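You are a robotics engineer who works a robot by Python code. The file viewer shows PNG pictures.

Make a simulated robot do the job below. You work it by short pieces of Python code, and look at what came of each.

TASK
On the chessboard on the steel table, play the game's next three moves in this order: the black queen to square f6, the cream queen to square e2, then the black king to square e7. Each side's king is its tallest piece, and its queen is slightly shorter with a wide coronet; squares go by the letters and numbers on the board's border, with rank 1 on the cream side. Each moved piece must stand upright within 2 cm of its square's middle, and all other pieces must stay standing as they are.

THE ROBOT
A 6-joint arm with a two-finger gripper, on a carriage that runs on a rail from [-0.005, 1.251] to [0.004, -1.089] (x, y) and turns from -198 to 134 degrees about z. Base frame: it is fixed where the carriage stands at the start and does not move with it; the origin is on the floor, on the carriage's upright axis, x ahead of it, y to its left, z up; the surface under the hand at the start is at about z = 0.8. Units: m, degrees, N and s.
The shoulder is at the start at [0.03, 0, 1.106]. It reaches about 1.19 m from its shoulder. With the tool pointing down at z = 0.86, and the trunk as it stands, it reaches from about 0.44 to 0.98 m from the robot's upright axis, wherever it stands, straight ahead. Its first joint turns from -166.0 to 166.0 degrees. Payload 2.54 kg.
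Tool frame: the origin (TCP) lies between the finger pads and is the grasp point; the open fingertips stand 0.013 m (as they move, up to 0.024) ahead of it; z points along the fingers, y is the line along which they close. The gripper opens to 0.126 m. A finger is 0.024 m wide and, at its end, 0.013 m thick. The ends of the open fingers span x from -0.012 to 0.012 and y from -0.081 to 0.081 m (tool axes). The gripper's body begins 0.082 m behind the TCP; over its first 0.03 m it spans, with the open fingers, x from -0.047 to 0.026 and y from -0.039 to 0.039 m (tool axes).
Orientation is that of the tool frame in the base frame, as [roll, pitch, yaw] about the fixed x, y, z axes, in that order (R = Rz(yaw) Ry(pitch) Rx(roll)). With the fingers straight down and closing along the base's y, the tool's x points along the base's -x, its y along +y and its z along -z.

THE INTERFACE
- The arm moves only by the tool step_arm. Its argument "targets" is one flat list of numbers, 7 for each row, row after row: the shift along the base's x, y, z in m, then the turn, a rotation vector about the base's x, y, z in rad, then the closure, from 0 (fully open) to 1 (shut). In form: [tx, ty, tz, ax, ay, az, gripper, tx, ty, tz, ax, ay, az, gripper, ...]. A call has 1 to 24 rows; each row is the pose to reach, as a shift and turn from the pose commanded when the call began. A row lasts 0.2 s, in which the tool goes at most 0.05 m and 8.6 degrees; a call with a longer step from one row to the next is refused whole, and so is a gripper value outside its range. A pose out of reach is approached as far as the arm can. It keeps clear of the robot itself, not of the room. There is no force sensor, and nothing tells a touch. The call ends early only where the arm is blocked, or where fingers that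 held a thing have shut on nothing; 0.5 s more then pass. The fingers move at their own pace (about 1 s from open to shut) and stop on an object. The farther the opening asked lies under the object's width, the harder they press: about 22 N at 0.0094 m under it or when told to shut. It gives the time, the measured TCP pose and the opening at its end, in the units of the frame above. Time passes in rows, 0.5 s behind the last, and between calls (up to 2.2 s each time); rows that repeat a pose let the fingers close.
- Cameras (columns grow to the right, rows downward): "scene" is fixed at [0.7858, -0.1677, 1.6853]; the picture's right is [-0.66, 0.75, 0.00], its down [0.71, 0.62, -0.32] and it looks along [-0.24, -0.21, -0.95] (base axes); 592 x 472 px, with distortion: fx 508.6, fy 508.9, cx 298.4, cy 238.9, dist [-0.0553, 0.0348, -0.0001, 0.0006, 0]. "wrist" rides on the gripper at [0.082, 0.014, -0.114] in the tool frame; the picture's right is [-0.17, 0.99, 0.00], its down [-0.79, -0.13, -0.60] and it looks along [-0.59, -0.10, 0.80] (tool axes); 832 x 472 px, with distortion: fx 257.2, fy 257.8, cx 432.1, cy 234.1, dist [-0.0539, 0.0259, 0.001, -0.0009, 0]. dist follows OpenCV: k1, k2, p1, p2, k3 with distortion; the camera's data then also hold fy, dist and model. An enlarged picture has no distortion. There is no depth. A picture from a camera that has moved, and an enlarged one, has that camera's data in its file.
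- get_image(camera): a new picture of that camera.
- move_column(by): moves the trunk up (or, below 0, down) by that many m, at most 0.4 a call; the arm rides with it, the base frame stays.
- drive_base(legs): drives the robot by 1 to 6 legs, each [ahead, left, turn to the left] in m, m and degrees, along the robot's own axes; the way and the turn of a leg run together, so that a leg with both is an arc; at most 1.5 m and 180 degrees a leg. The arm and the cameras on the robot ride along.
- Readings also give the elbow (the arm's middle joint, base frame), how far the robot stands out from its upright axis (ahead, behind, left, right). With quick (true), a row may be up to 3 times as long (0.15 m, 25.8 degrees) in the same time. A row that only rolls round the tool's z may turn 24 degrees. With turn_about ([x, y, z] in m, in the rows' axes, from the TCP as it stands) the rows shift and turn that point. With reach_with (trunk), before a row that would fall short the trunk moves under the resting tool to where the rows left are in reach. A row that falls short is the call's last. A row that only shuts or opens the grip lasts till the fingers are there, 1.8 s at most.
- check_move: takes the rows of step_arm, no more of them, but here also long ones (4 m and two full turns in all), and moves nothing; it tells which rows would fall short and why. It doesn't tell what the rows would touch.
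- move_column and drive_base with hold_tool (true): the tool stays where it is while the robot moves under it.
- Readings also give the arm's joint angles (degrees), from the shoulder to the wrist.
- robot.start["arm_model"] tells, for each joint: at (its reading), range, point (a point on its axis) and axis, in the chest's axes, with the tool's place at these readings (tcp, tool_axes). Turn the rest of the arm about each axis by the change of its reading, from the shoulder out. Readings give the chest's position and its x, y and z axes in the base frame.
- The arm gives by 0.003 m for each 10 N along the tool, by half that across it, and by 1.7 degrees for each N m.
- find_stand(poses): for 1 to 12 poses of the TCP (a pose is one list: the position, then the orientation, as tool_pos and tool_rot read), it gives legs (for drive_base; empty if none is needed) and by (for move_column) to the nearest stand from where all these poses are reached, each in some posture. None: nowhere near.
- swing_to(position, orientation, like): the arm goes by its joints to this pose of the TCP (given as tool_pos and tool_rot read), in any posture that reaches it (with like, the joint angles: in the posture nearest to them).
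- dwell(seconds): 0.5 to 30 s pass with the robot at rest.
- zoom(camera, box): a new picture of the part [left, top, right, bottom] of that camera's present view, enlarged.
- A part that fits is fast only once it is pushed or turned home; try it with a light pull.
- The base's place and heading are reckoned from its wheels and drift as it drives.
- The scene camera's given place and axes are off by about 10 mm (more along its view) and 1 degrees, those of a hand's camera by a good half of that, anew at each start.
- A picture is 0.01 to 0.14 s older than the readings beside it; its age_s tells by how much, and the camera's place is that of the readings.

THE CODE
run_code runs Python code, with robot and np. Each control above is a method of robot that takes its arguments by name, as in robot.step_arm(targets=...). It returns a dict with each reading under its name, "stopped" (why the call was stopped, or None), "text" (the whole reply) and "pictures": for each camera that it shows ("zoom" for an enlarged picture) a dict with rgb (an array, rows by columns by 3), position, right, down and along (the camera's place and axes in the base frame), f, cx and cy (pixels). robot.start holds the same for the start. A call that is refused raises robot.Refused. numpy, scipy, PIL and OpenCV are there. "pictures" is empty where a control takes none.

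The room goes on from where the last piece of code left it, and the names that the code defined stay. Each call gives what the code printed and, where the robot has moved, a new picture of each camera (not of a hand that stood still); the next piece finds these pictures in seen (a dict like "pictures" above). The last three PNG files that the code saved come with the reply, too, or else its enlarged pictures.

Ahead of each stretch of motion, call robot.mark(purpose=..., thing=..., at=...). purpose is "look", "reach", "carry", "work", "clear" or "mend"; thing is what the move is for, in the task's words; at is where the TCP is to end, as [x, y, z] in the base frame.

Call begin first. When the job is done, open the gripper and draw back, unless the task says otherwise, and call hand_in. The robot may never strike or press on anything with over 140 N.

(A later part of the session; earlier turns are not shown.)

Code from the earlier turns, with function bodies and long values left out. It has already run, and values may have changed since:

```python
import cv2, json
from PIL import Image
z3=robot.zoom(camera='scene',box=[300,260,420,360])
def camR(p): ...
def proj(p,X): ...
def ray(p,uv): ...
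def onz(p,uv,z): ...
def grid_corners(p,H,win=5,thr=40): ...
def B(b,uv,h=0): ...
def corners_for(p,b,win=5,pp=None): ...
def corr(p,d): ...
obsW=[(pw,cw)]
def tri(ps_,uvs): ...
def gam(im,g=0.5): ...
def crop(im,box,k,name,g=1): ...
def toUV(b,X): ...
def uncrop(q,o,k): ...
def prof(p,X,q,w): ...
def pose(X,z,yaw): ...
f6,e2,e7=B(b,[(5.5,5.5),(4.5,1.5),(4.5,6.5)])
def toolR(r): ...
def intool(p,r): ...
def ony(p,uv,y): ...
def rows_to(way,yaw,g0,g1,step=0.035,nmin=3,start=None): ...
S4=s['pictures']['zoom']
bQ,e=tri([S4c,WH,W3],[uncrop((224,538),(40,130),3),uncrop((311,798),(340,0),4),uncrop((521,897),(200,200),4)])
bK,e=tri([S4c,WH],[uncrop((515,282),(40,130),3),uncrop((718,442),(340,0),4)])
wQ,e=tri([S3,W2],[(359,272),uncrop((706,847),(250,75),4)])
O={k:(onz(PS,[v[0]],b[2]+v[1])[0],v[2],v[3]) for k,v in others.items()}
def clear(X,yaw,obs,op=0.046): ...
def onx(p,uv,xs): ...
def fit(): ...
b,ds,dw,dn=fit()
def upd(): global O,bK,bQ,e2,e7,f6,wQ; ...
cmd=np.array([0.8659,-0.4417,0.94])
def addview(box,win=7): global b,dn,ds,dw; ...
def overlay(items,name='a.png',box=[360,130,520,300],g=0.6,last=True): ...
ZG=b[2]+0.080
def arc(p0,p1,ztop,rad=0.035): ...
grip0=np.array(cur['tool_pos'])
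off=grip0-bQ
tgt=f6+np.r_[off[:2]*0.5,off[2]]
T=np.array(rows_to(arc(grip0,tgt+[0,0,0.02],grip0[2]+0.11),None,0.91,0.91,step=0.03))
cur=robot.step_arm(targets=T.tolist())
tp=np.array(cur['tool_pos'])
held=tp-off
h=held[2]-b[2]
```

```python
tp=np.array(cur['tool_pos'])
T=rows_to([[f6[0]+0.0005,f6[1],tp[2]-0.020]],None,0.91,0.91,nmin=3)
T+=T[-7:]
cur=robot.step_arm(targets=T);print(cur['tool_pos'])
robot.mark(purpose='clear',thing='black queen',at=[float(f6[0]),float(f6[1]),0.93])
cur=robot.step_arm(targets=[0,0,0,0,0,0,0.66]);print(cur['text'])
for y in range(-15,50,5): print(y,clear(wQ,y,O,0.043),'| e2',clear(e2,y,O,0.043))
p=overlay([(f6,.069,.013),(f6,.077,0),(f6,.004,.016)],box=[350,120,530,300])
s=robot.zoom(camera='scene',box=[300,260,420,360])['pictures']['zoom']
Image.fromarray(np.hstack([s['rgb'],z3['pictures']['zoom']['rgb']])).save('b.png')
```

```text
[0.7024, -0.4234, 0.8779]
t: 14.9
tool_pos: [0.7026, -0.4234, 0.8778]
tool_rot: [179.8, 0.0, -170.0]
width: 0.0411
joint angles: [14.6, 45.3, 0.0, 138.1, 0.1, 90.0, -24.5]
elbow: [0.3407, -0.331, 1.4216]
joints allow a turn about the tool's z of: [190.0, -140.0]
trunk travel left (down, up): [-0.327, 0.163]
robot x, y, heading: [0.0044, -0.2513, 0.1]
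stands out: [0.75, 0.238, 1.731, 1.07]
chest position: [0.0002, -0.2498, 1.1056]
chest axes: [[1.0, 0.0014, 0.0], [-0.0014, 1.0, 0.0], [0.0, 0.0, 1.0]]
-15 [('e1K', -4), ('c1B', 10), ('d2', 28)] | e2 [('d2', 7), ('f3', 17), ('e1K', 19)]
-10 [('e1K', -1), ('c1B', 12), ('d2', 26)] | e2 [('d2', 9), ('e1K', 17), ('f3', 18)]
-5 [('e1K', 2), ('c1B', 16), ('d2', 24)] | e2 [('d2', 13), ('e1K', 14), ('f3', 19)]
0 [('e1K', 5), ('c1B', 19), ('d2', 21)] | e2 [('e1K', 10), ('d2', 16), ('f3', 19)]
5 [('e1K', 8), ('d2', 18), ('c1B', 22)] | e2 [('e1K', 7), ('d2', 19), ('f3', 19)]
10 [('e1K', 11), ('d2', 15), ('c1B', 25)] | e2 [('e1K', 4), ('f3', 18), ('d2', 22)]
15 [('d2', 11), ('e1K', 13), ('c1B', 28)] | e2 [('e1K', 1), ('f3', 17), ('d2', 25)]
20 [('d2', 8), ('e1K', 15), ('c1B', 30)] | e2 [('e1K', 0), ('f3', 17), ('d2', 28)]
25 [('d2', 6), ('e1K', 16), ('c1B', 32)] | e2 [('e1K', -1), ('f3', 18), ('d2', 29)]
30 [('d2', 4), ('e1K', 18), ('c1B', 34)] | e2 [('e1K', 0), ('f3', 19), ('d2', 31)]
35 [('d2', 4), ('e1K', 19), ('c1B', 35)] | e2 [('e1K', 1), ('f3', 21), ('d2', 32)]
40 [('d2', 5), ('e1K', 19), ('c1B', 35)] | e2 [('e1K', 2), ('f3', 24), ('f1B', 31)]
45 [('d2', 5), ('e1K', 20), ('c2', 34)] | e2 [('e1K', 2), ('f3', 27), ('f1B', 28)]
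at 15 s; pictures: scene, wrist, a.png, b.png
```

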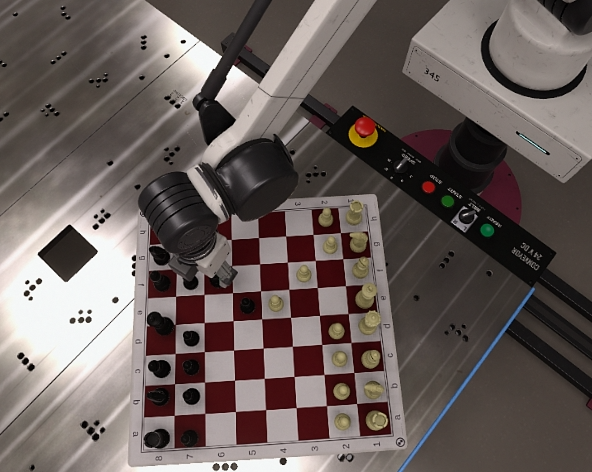

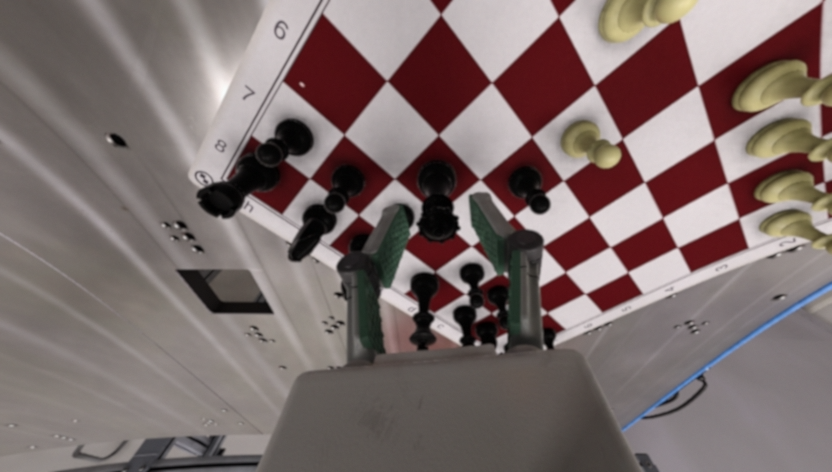

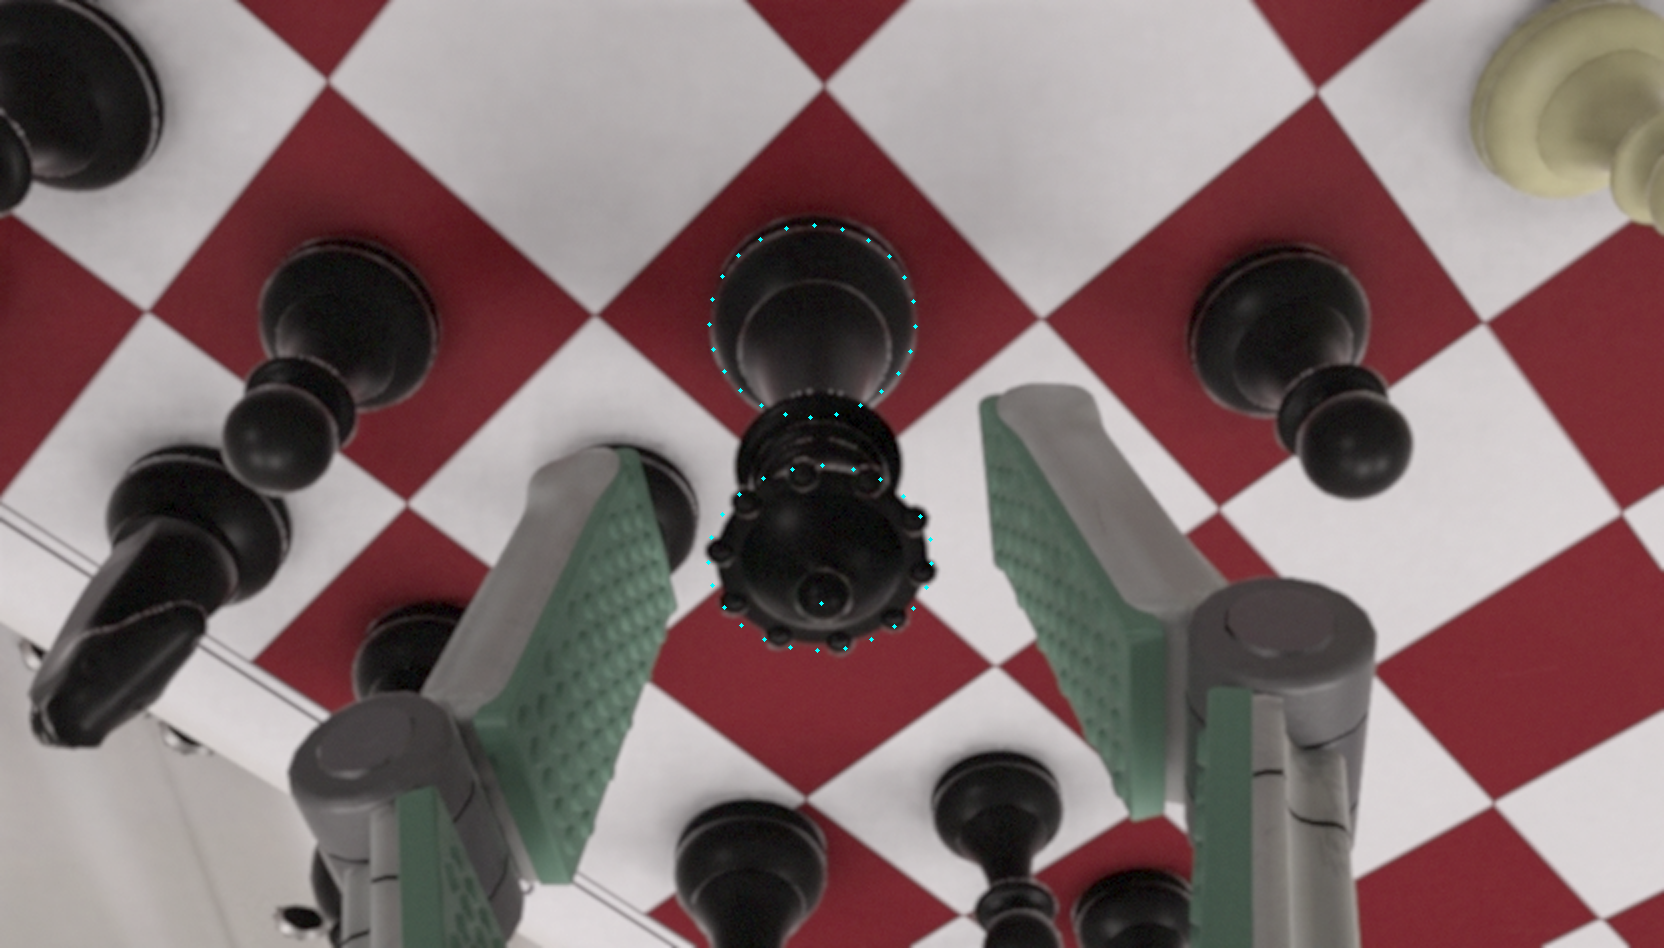

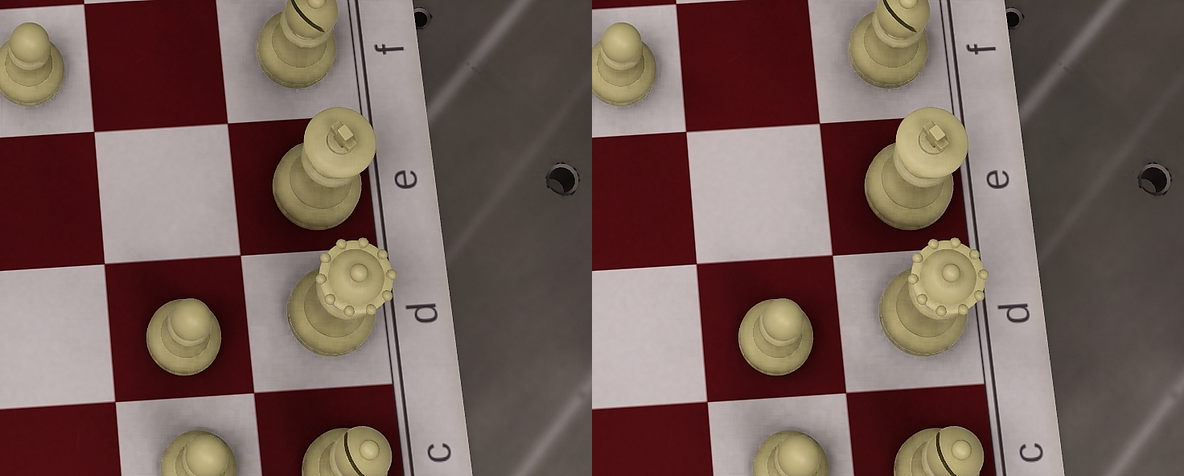

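```python
robot.mark(purpose='reach',thing='cream queen',at=[float(wQ[0]),float(wQ[1]),0.878])
tp=np.array(cur['tool_pos'])
T=rows_to(arc(tp,[wQ[0],wQ[1],0.915],0.945),17,0.66,0.66,step=0.035)
cur=robot.step_arm(targets=T);print(cur['text'])
try: addview([80,0,460,330])
except Exception as ex: print('no fit',ex)
print(wQ)
p=overlay([(wQ,.069,.013),(wQ,.077,0),(wQ,.004,.016),(O['e1K'][0],.068,.012)],box=[350,110,530,290],g=1)
```

```text
t: 18.1
tool_pos: [0.591, -0.1714, 0.9141]
tool_rot: [-179.7, -0.3, -163.1]
width: 0.0411
joint angles: [-8.0, 31.0, 0.0, 145.2, -0.1, 90.2, -8.9]
elbow: [0.2605, -0.2172, 1.4909]
joints allow a turn about the tool's z of: [180.0, -160.0]
trunk travel left (down, up): [-0.327, 0.163]
robot x, y, heading: [0.0043, -0.2513, 0.1]
stands out: [0.64, 0.238, 1.731, 1.07]
chest position: [0.0003, -0.2498, 1.1056]
chest axes: [[1.0, 0.0014, -0.0001], [-0.0014, 1.0, 0.0], [0.0001, 0.0, 1.0]]
30 [-1.9774 -0.9447]
b [ 0.7022 -0.3167  0.7989 -2.3589  0.0499] [0.0011 0.0006 0.0019 0.002  0.0001]
dw [-0.0027 -0.0009 -0.0066  0.0094 -0.     -0.0001] [0.0004 0.0007 0.002  0.0007 0.0013 0.0017]
fing [0.0113 0.0687 0.0125 0.0233 0.0223] 0.46799187994499697
[-0.0006 -0.0003 -0.0006  0.0011  0.0004 -0.0013]
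[ 0.5915 -0.1723  0.7989]
at 18 s; pictures: scene, wrist, a.png
```

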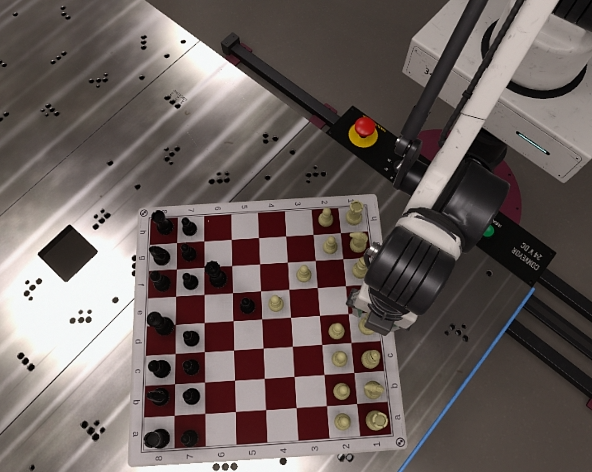

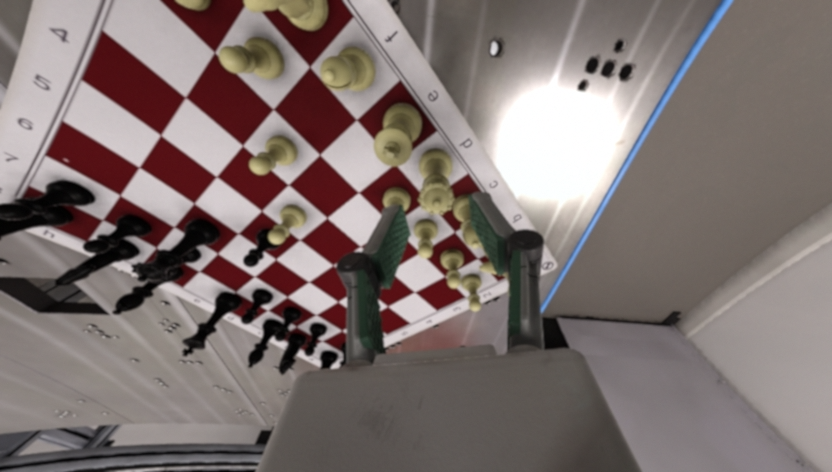

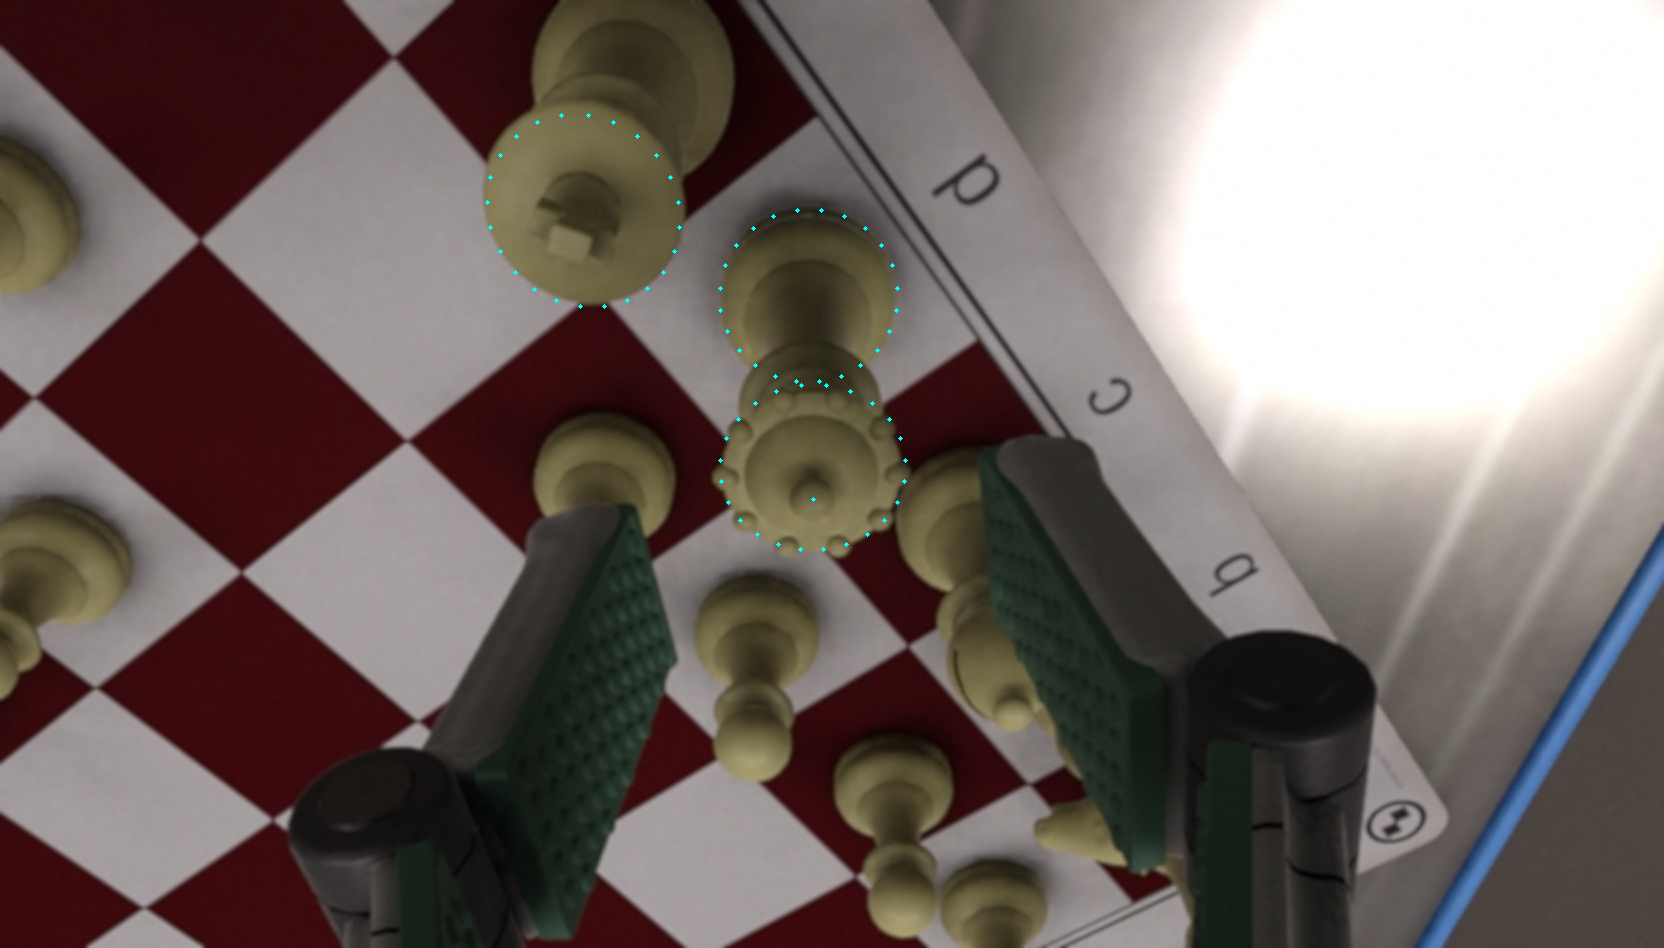

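```python
T=rows_to([[wQ[0],wQ[1],0.878]],None,0.66,0.66,nmin=4)
T+=T[-7:-1]+[0.70]+T[-7:-1]+[0.90]
cur=robot.step_arm(targets=T);print(cur['text'])
p=overlay([(wQ,.069,.013),(wQ,.077,0),(wQ,.004,.016),(O['e1K'][0],.068,.012)],box=[350,110,530,290],g=1)
```

```text
t: 20.2
tool_pos: [0.5907, -0.1741, 0.8791]
tool_rot: [-179.8, -0.1, -163.1]
width: 0.0179
joint angles: [-7.8, 35.3, 0.0, 149.8, -0.2, 90.1, -9.1]
elbow: [0.2869, -0.2151, 1.4699]
joints allow a turn about the tool's z of: [180.0, -160.0]
trunk travel left (down, up): [-0.327, 0.163]
robot x, y, heading: [0.0044, -0.2513, 0.1]
stands out: [0.641, 0.238, 1.731, 1.07]
chest position: [0.0002, -0.2498, 1.1056]
chest axes: [[1.0, 0.0014, 0.0], [-0.0014, 1.0, 0.0], [0.0, 0.0, 1.0]]
at 20 s; pictures: scene, wrist, a.png
```

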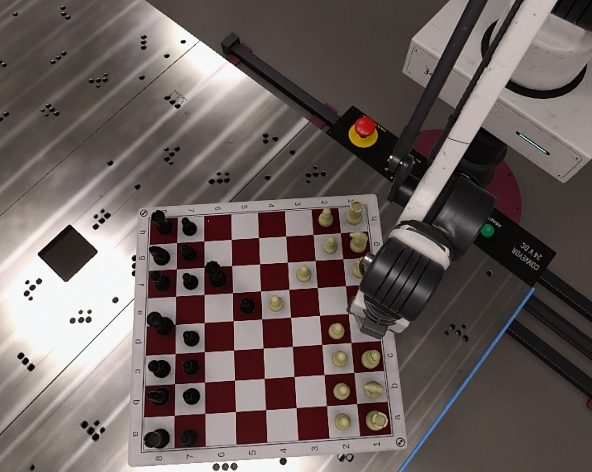

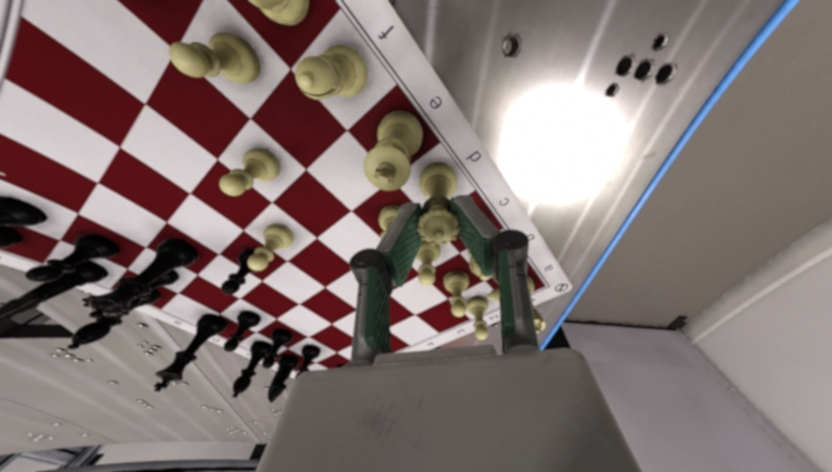

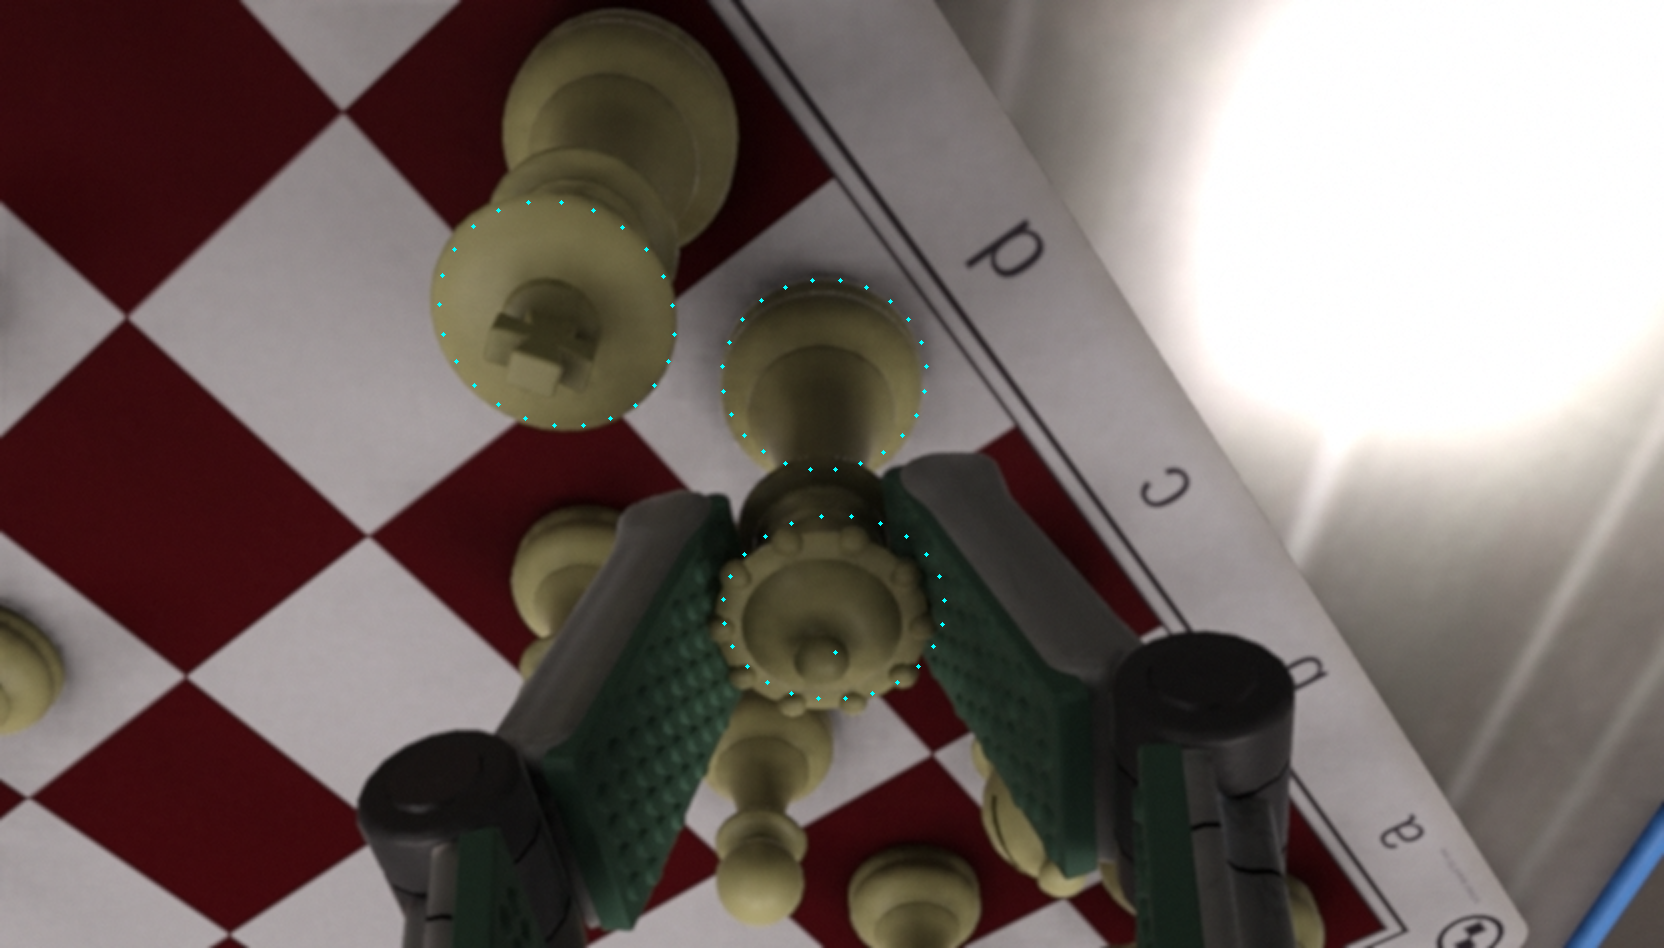

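```python
grip0=np.array(cur['tool_pos']);off=np.r_[0,0,grip0[2]-b[2]]
tgt=e2+off
robot.mark(purpose='carry',thing='cream queen',at=[float(v) for v in tgt])
T=rows_to(arc(grip0,tgt+[0,0,0.035],grip0[2]+0.10,0.03),-7,0.90,0.90,step=0.028)
cur=robot.step_arm(targets=T);print(cur['text'])
try: addview([120,20,480,340])
except Exception as ex: print('no fit',ex)
tp=np.array(cur['tool_pos']);held=tp-off;h=held[2]-b[2];print(held,e2)
p=overlay([(held,h+.069,.013),(held,h+.077,0),(held,h+.004,.016),(e2,0,.02),(O['e1K'][0],.068,.012)],box=[350,110,530,290],g=1)
```

```text
t: 22.7
tool_pos: [0.5976, -0.2466, 0.9151]
tool_rot: [-179.9, -0.1, 172.9]
width: 0.0179
joint angles: [-0.4, 31.2, 0.0, 145.1, -0.1, 90.1, 7.5]
elbow: [0.2625, -0.2475, 1.4893]
joints allow a turn about the tool's z of: [160.0, -180.0]
trunk travel left (down, up): [-0.327, 0.163]
robot x, y, heading: [0.0044, -0.2513, 0.1]
stands out: [0.646, 0.238, 1.731, 1.07]
chest position: [0.0003, -0.2498, 1.1056]
chest axes: [[1.0, 0.0014, -0.0001], [-0.0014, 1.0, 0.0], [0.0001, 0.0, 1.0]]
29 [ 1.9499 -0.8464]
b [ 0.702  -0.3171  0.7995 -2.3592  0.0499] [0.001  0.0005 0.0018 0.002  0.0001]
dw [-0.0028 -0.0009 -0.0072  0.0093  0.0003  0.0001] [0.0004 0.0007 0.0019 0.0006 0.0013 0.0016]
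fing [0.0114 0.0689 0.0125 0.0233 0.0224] 0.45946775651596544
[ 0.0006 -0.0005 -0.0006 -0.0001  0.0019 -0.0004]
[ 0.5976 -0.2466  0.8349] [ 0.5963 -0.2462  0.7995]
at 23 s; pictures: scene, wrist, a.png
```

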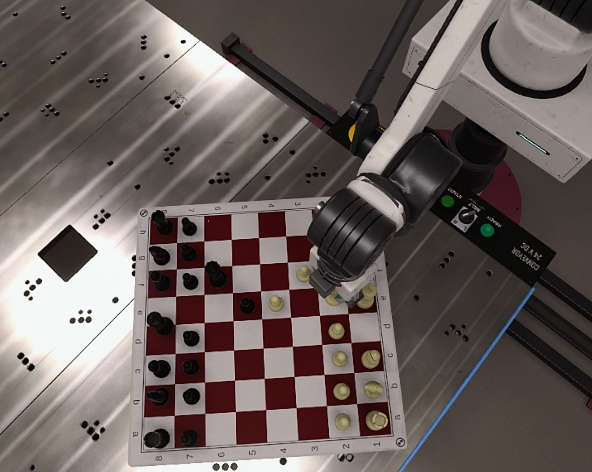

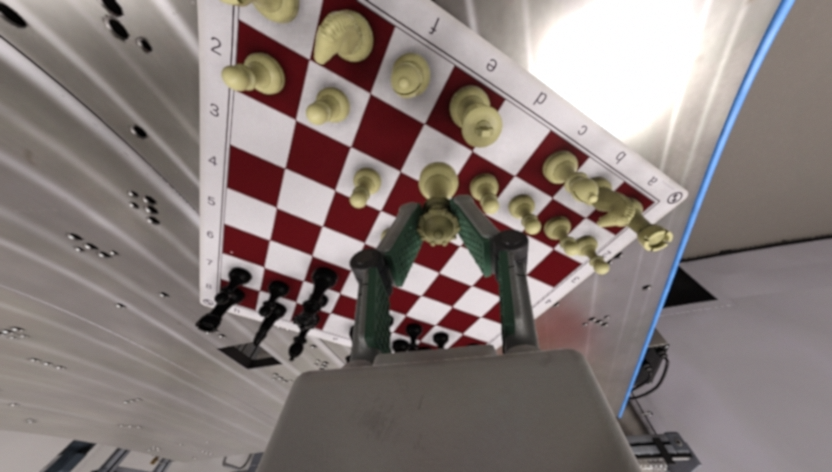

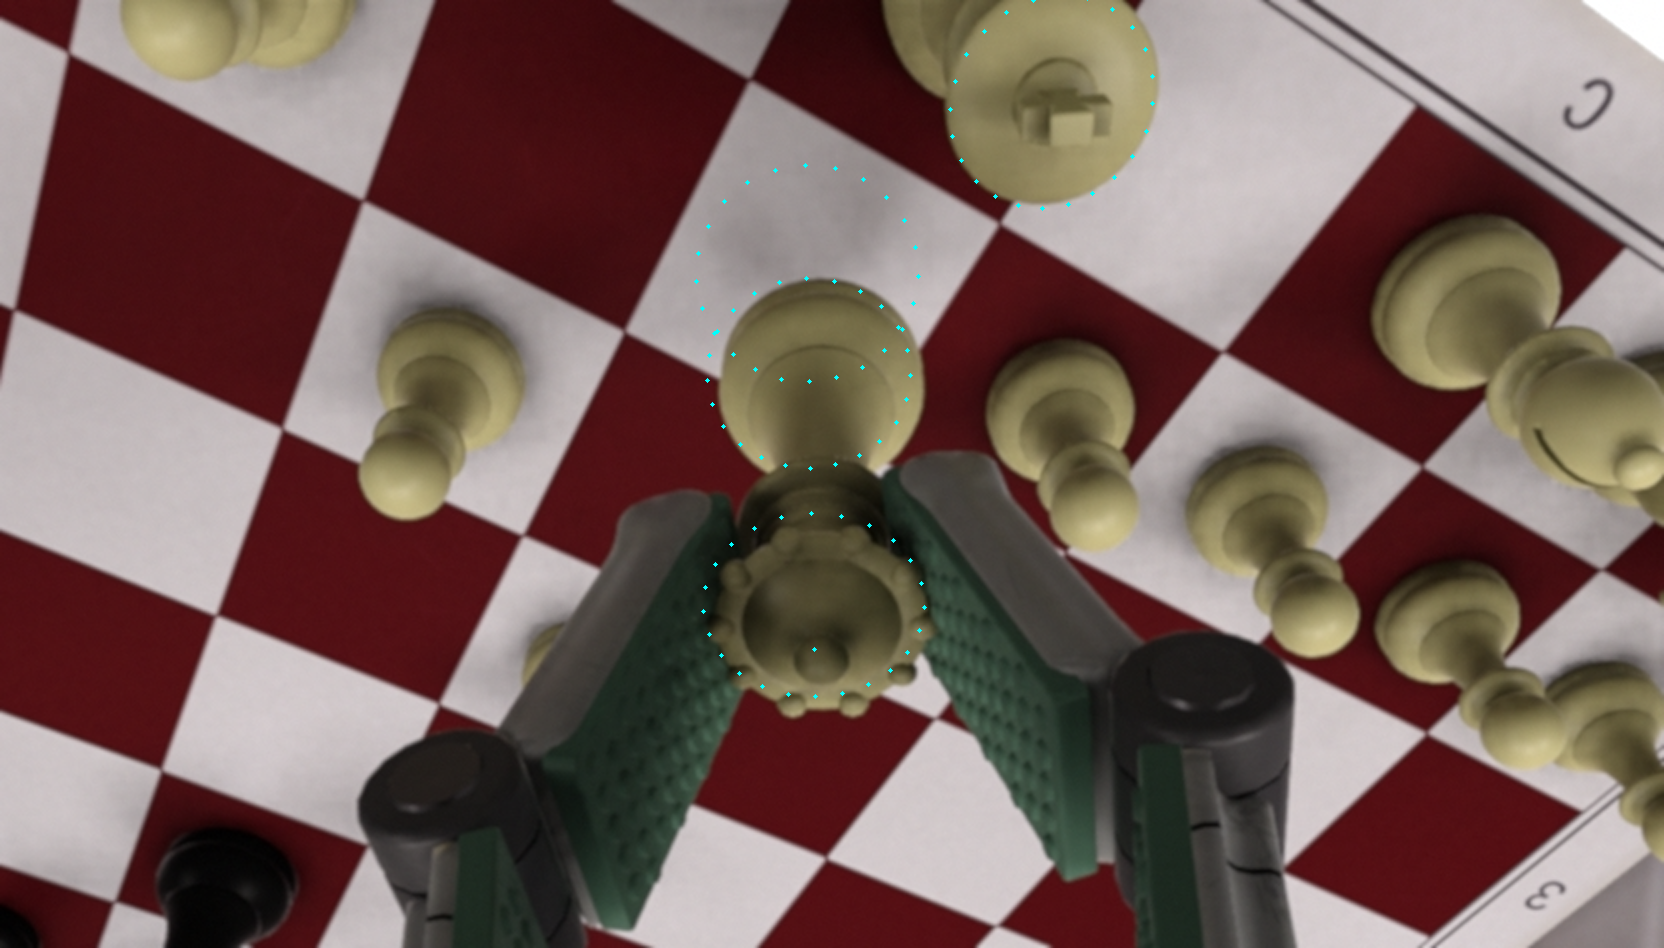

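```python
tp=np.array(cur['tool_pos'])
T=rows_to([tp+[-0.0005,-0.001,-0.0353]],None,0.90,0.90,nmin=4)
T+=T[-7:]
cur=robot.step_arm(targets=T);print(cur['tool_pos'])
robot.mark(purpose='clear',thing='cream queen',at=[float(e2[0]),float(e2[1]),0.93])
cur=robot.step_arm(targets=[0,0,0,0,0,0,0.66]);print(cur['text'])
O2={**O,'bQ':(f6,.013,.08)}
for y in range(-15,65,5): print(y,clear(bK,y,O2,0.043),'| e7',clear(e7,y,O2,0.043))
p=overlay([(e2,.069,.013),(e2,.077,0),(e2,.004,.016),(O['e1K'][0],.068,.012)],box=[350,110,530,290],g=1)
s=robot.zoom(camera='scene',box=[110,270,230,370])['pictures']['zoom']
Image.fromarray(gam(np.hstack([s['rgb'],S4['rgb']]),0.6)).save('b.png')
```

```text
[0.597, -0.2453, 0.8791]
t: 24.4
tool_pos: [0.597, -0.2453, 0.8791]
tool_rot: [-179.9, -0.1, 172.9]
width: 0.0412
joint angles: [-0.4, 35.3, 0.0, 149.7, -0.1, 90.2, 7.5]
elbow: [0.2867, -0.2476, 1.4709]
joints allow a turn about the tool's z of: [160.0, -180.0]
trunk travel left (down, up): [-0.327, 0.163]
robot x, y, heading: [0.0044, -0.2513, 0.1]
stands out: [0.645, 0.238, 1.731, 1.07]
chest position: [0.0003, -0.2498, 1.1056]
chest axes: [[1.0, 0.0014, 0.0], [-0.0014, 1.0, 0.0], [0.0, 0.0, 1.0]]
-15 [('d7', 9), ('f8B', 21), ('c8B', 24)] | e7 [('d7', 3), ('f7', 4), ('f8B', 11)]
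-10 [('d7', 6), ('f8B', 22), ('c8B', 26)] | e7 [('d7', 5), ('f7', 7), ('f8B', 12)]
-5 [('d7', 5), ('f8B', 25), ('c8B', 28)] | e7 [('d7', 8), ('f7', 10), ('f8B', 13)]
0 [('d7', 4), ('f8B', 27), ('c8B', 31)] | e7 [('d7', 12), ('f8B', 13), ('f7', 13)]
5 [('d7', 5), ('f8B', 31), ('c8B', 34)] | e7 [('f8B', 13), ('d7', 15), ('f7', 16)]
10 [('d7', 6), ('f8B', 34), ('c8B', 37)] | e7 [('f8B', 12), ('d7', 18), ('f7', 18)]
15 [('d7', 7), ('f8B', 37), ('c7', 38)] | e7 [('f8B', 11), ('f7', 20), ('d7', 21)]
20 [('d7', 7), ('c7', 39), ('f8B', 40)] | e7 [('f8B', 11), ('f7', 22), ('d7', 24)]
25 [('d7', 6), ('c7', 41), ('f8B', 43)] | e7 [('f8B', 11), ('f7', 23), ('d7', 26)]
30 [('d7', 5), ('c7', 44), ('f8B', 45)] | e7 [('f8B', 13), ('f7', 24), ('d7', 28)]
35 [('d7', 4), ('c7', 46), ('f8B', 47)] | e7 [('f8B', 15), ('f7', 25), ('d7', 29)]
40 [('d7', 5), ('f8B', 48), ('c7', 49)] | e7 [('f8B', 18), ('f7', 25), ('bQ', 27)]
45 [('d7', 6), ('f8B', 48), ('c8B', 52)] | e7 [('f8B', 21), ('bQ', 24), ('f7', 25)]
50 [('d7', 9), ('f8B', 48), ('f7', 49)] | e7 [('bQ', 21), ('f8B', 25), ('f7', 25)]
55 [('d7', 12), ('f7', 46), ('f8B', 47)] | e7 [('bQ', 19), ('f7', 24), ('f8B', 28)]
60 [('d7', 15), ('f7', 44), ('f8B', 46)] | e7 [('bQ', 17), ('f7', 23), ('d7', 30)]
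at 24 s; pictures: scene, wrist, a.png, b.png
```

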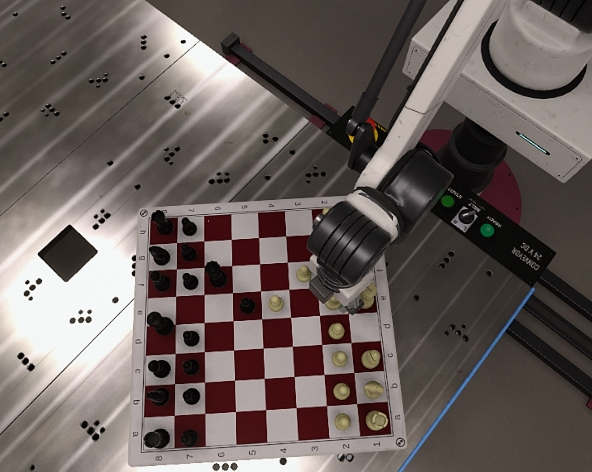

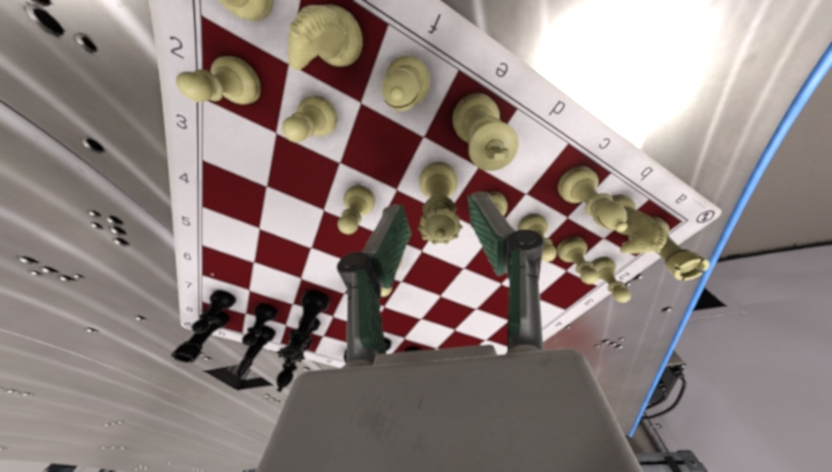

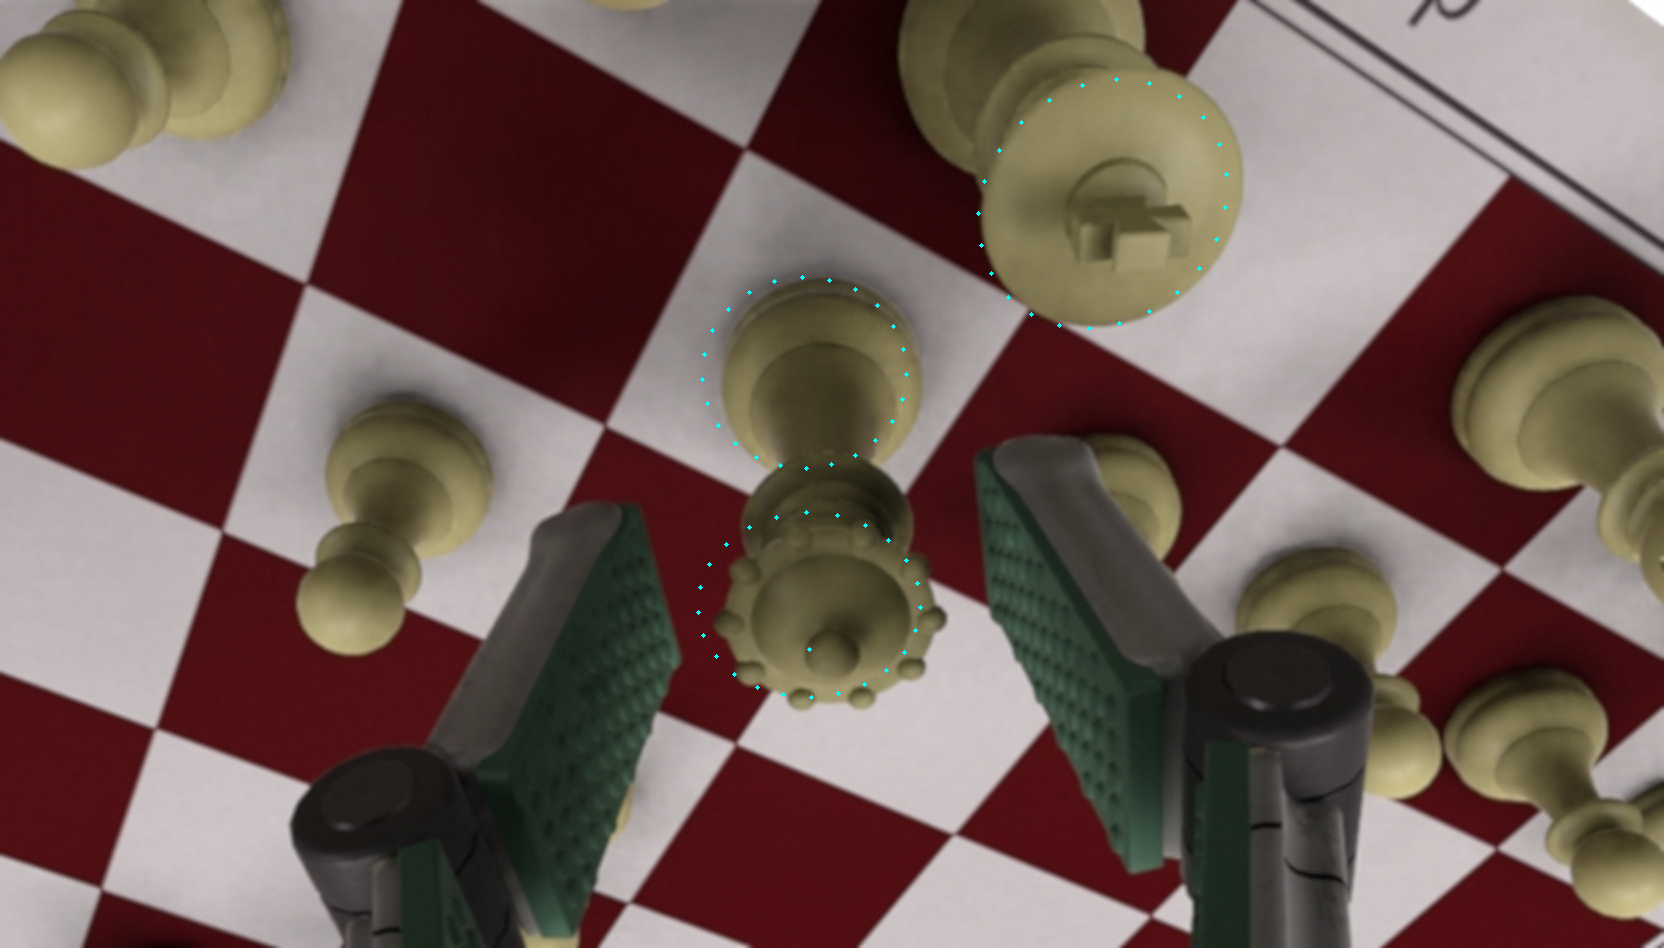

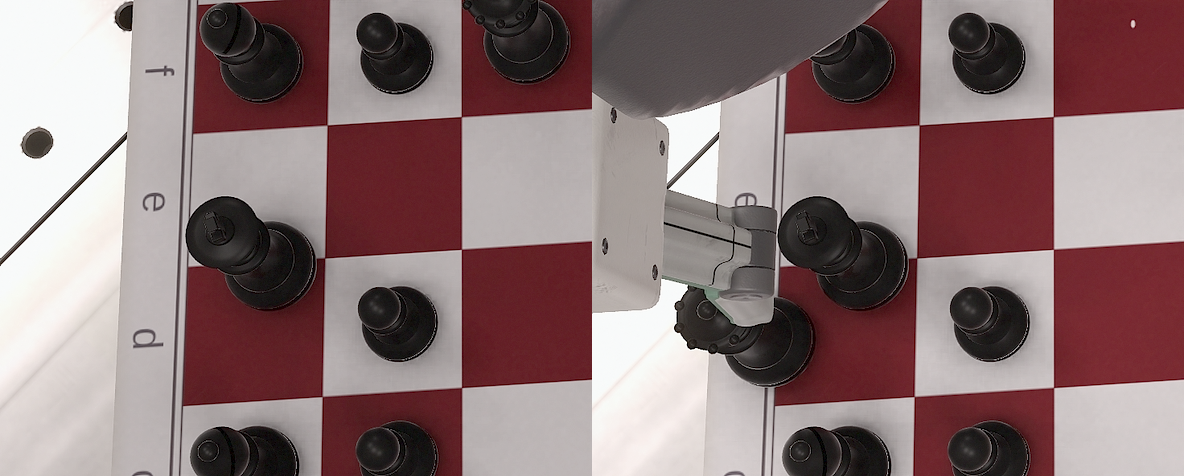

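```python
robot.mark(purpose='reach',thing='black king',at=[float(bK[0]),float(bK[1]),0.877])
tp=np.array(cur['tool_pos'])
T=np.array(rows_to(arc(tp,[bK[0],bK[1],0.92],0.95),35,0.66,0.66,step=0.035)).reshape(-1,7)
k=np.clip((T[:,5]/T[-1,5]-0.1)/0.85,0,1);T[:,3:6]=k[:,None]*T[-1,3:6]
cur=robot.step_arm(targets=T.ravel().tolist());print(cur['text'])
try: addview([380,0,780,250])
except Exception as ex: print('no fit',ex)
print(bK)
p=overlay([(bK,.068,.012),(bK,.083,0),(bK,.004,.016)],box=[350,110,530,290])
```

```text
t: 27.7
tool_pos: [0.8235, -0.4353, 0.9195]
tool_rot: [180.0, -0.1, -145.1]
width: 0.0412
joint angles: [13.3, 54.0, 0.0, 121.3, 0.0, 90.2, -48.2]
elbow: [0.3841, -0.3327, 1.3733]
joints allow a turn about the tool's z of: [220.0, -120.0]
trunk travel left (down, up): [-0.327, 0.163]
robot x, y, heading: [0.0044, -0.2513, 0.1]
stands out: [0.87, 0.238, 1.731, 1.07]
chest position: [0.0003, -0.2497, 1.1056]
chest axes: [[1.0, 0.0014, 0.0], [-0.0014, 1.0, 0.0], [0.0, 0.0, 1.0]]
21 [ 1.8395 -0.5793]
b [ 0.702  -0.317   0.7994 -2.3589  0.0499] [0.001  0.0005 0.0018 0.0019 0.0001]
dw [-0.0028 -0.0009 -0.0073  0.0095  0.0005  0.0002] [0.0004 0.0007 0.0019 0.0006 0.0012 0.0016]
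fing [0.0114 0.069  0.0125 0.0234 0.0225] 0.4818128120807633
[-0.0001  0.0002 -0.0012  0.0006 -0.0002  0.0018]
[ 0.8225 -0.4345  0.7994]
at 28 s; pictures: scene, wrist, a.png
```

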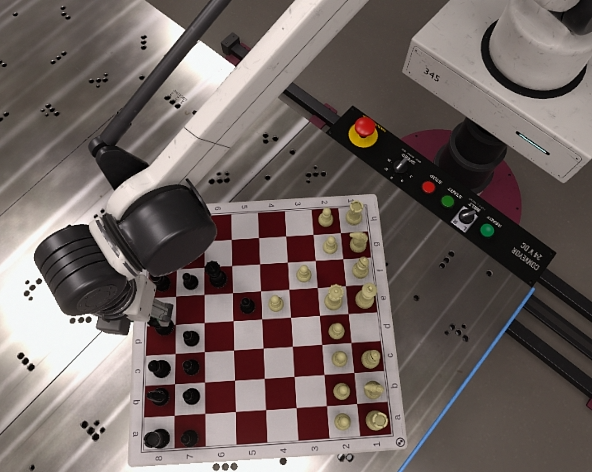

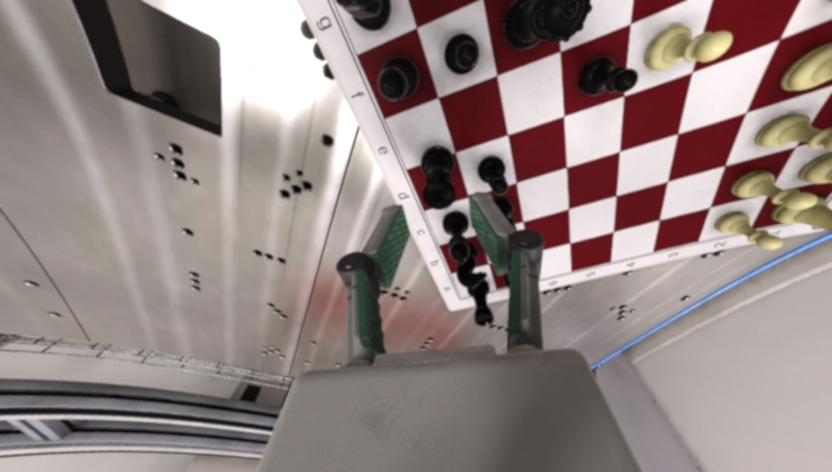

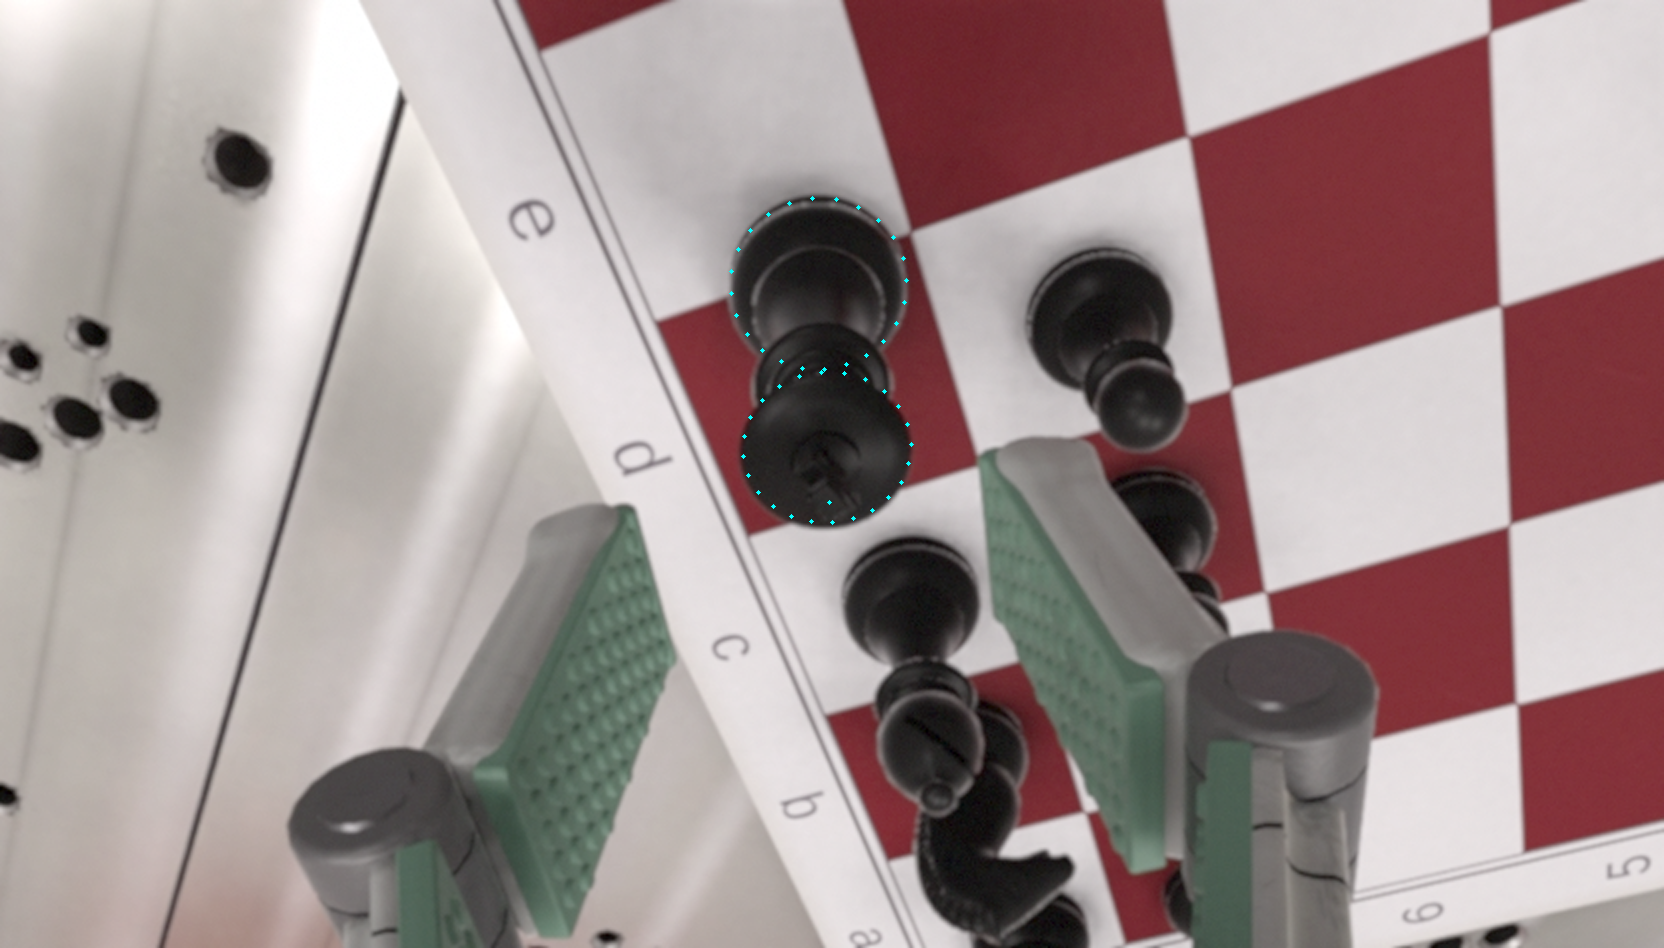

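```python
T=rows_to([[bK[0],bK[1],0.878]],None,0.66,0.66,nmin=4)
T+=T[-7:-1]+[0.70]+T[-7:-1]+[0.91]
cur=robot.step_arm(targets=T);print(cur['text'])
p=overlay([(bK,.068,.012),(bK,.083,0),(bK,.004,.016),(e7,0,.02)],box=[350,90,530,270])
```

```text
t: 29.8
tool_pos: [0.821, -0.434, 0.879]
tool_rot: [180.0, -0.1, -145.1]
width: 0.0159
joint angles: [13.2, 56.8, 0.0, 125.0, 0.0, 90.1, -48.1]
elbow: [0.3973, -0.3362, 1.3501]
joints allow a turn about the tool's z of: [220.0, -120.0]
trunk travel left (down, up): [-0.327, 0.163]
robot x, y, heading: [0.0044, -0.2513, 0.1]
stands out: [0.868, 0.238, 1.731, 1.07]
chest position: [0.0003, -0.2498, 1.1056]
chest axes: [[1.0, 0.0014, 0.0], [-0.0014, 1.0, 0.0], [0.0, 0.0, 1.0]]
at 30 s; pictures: scene, wrist, a.png
```

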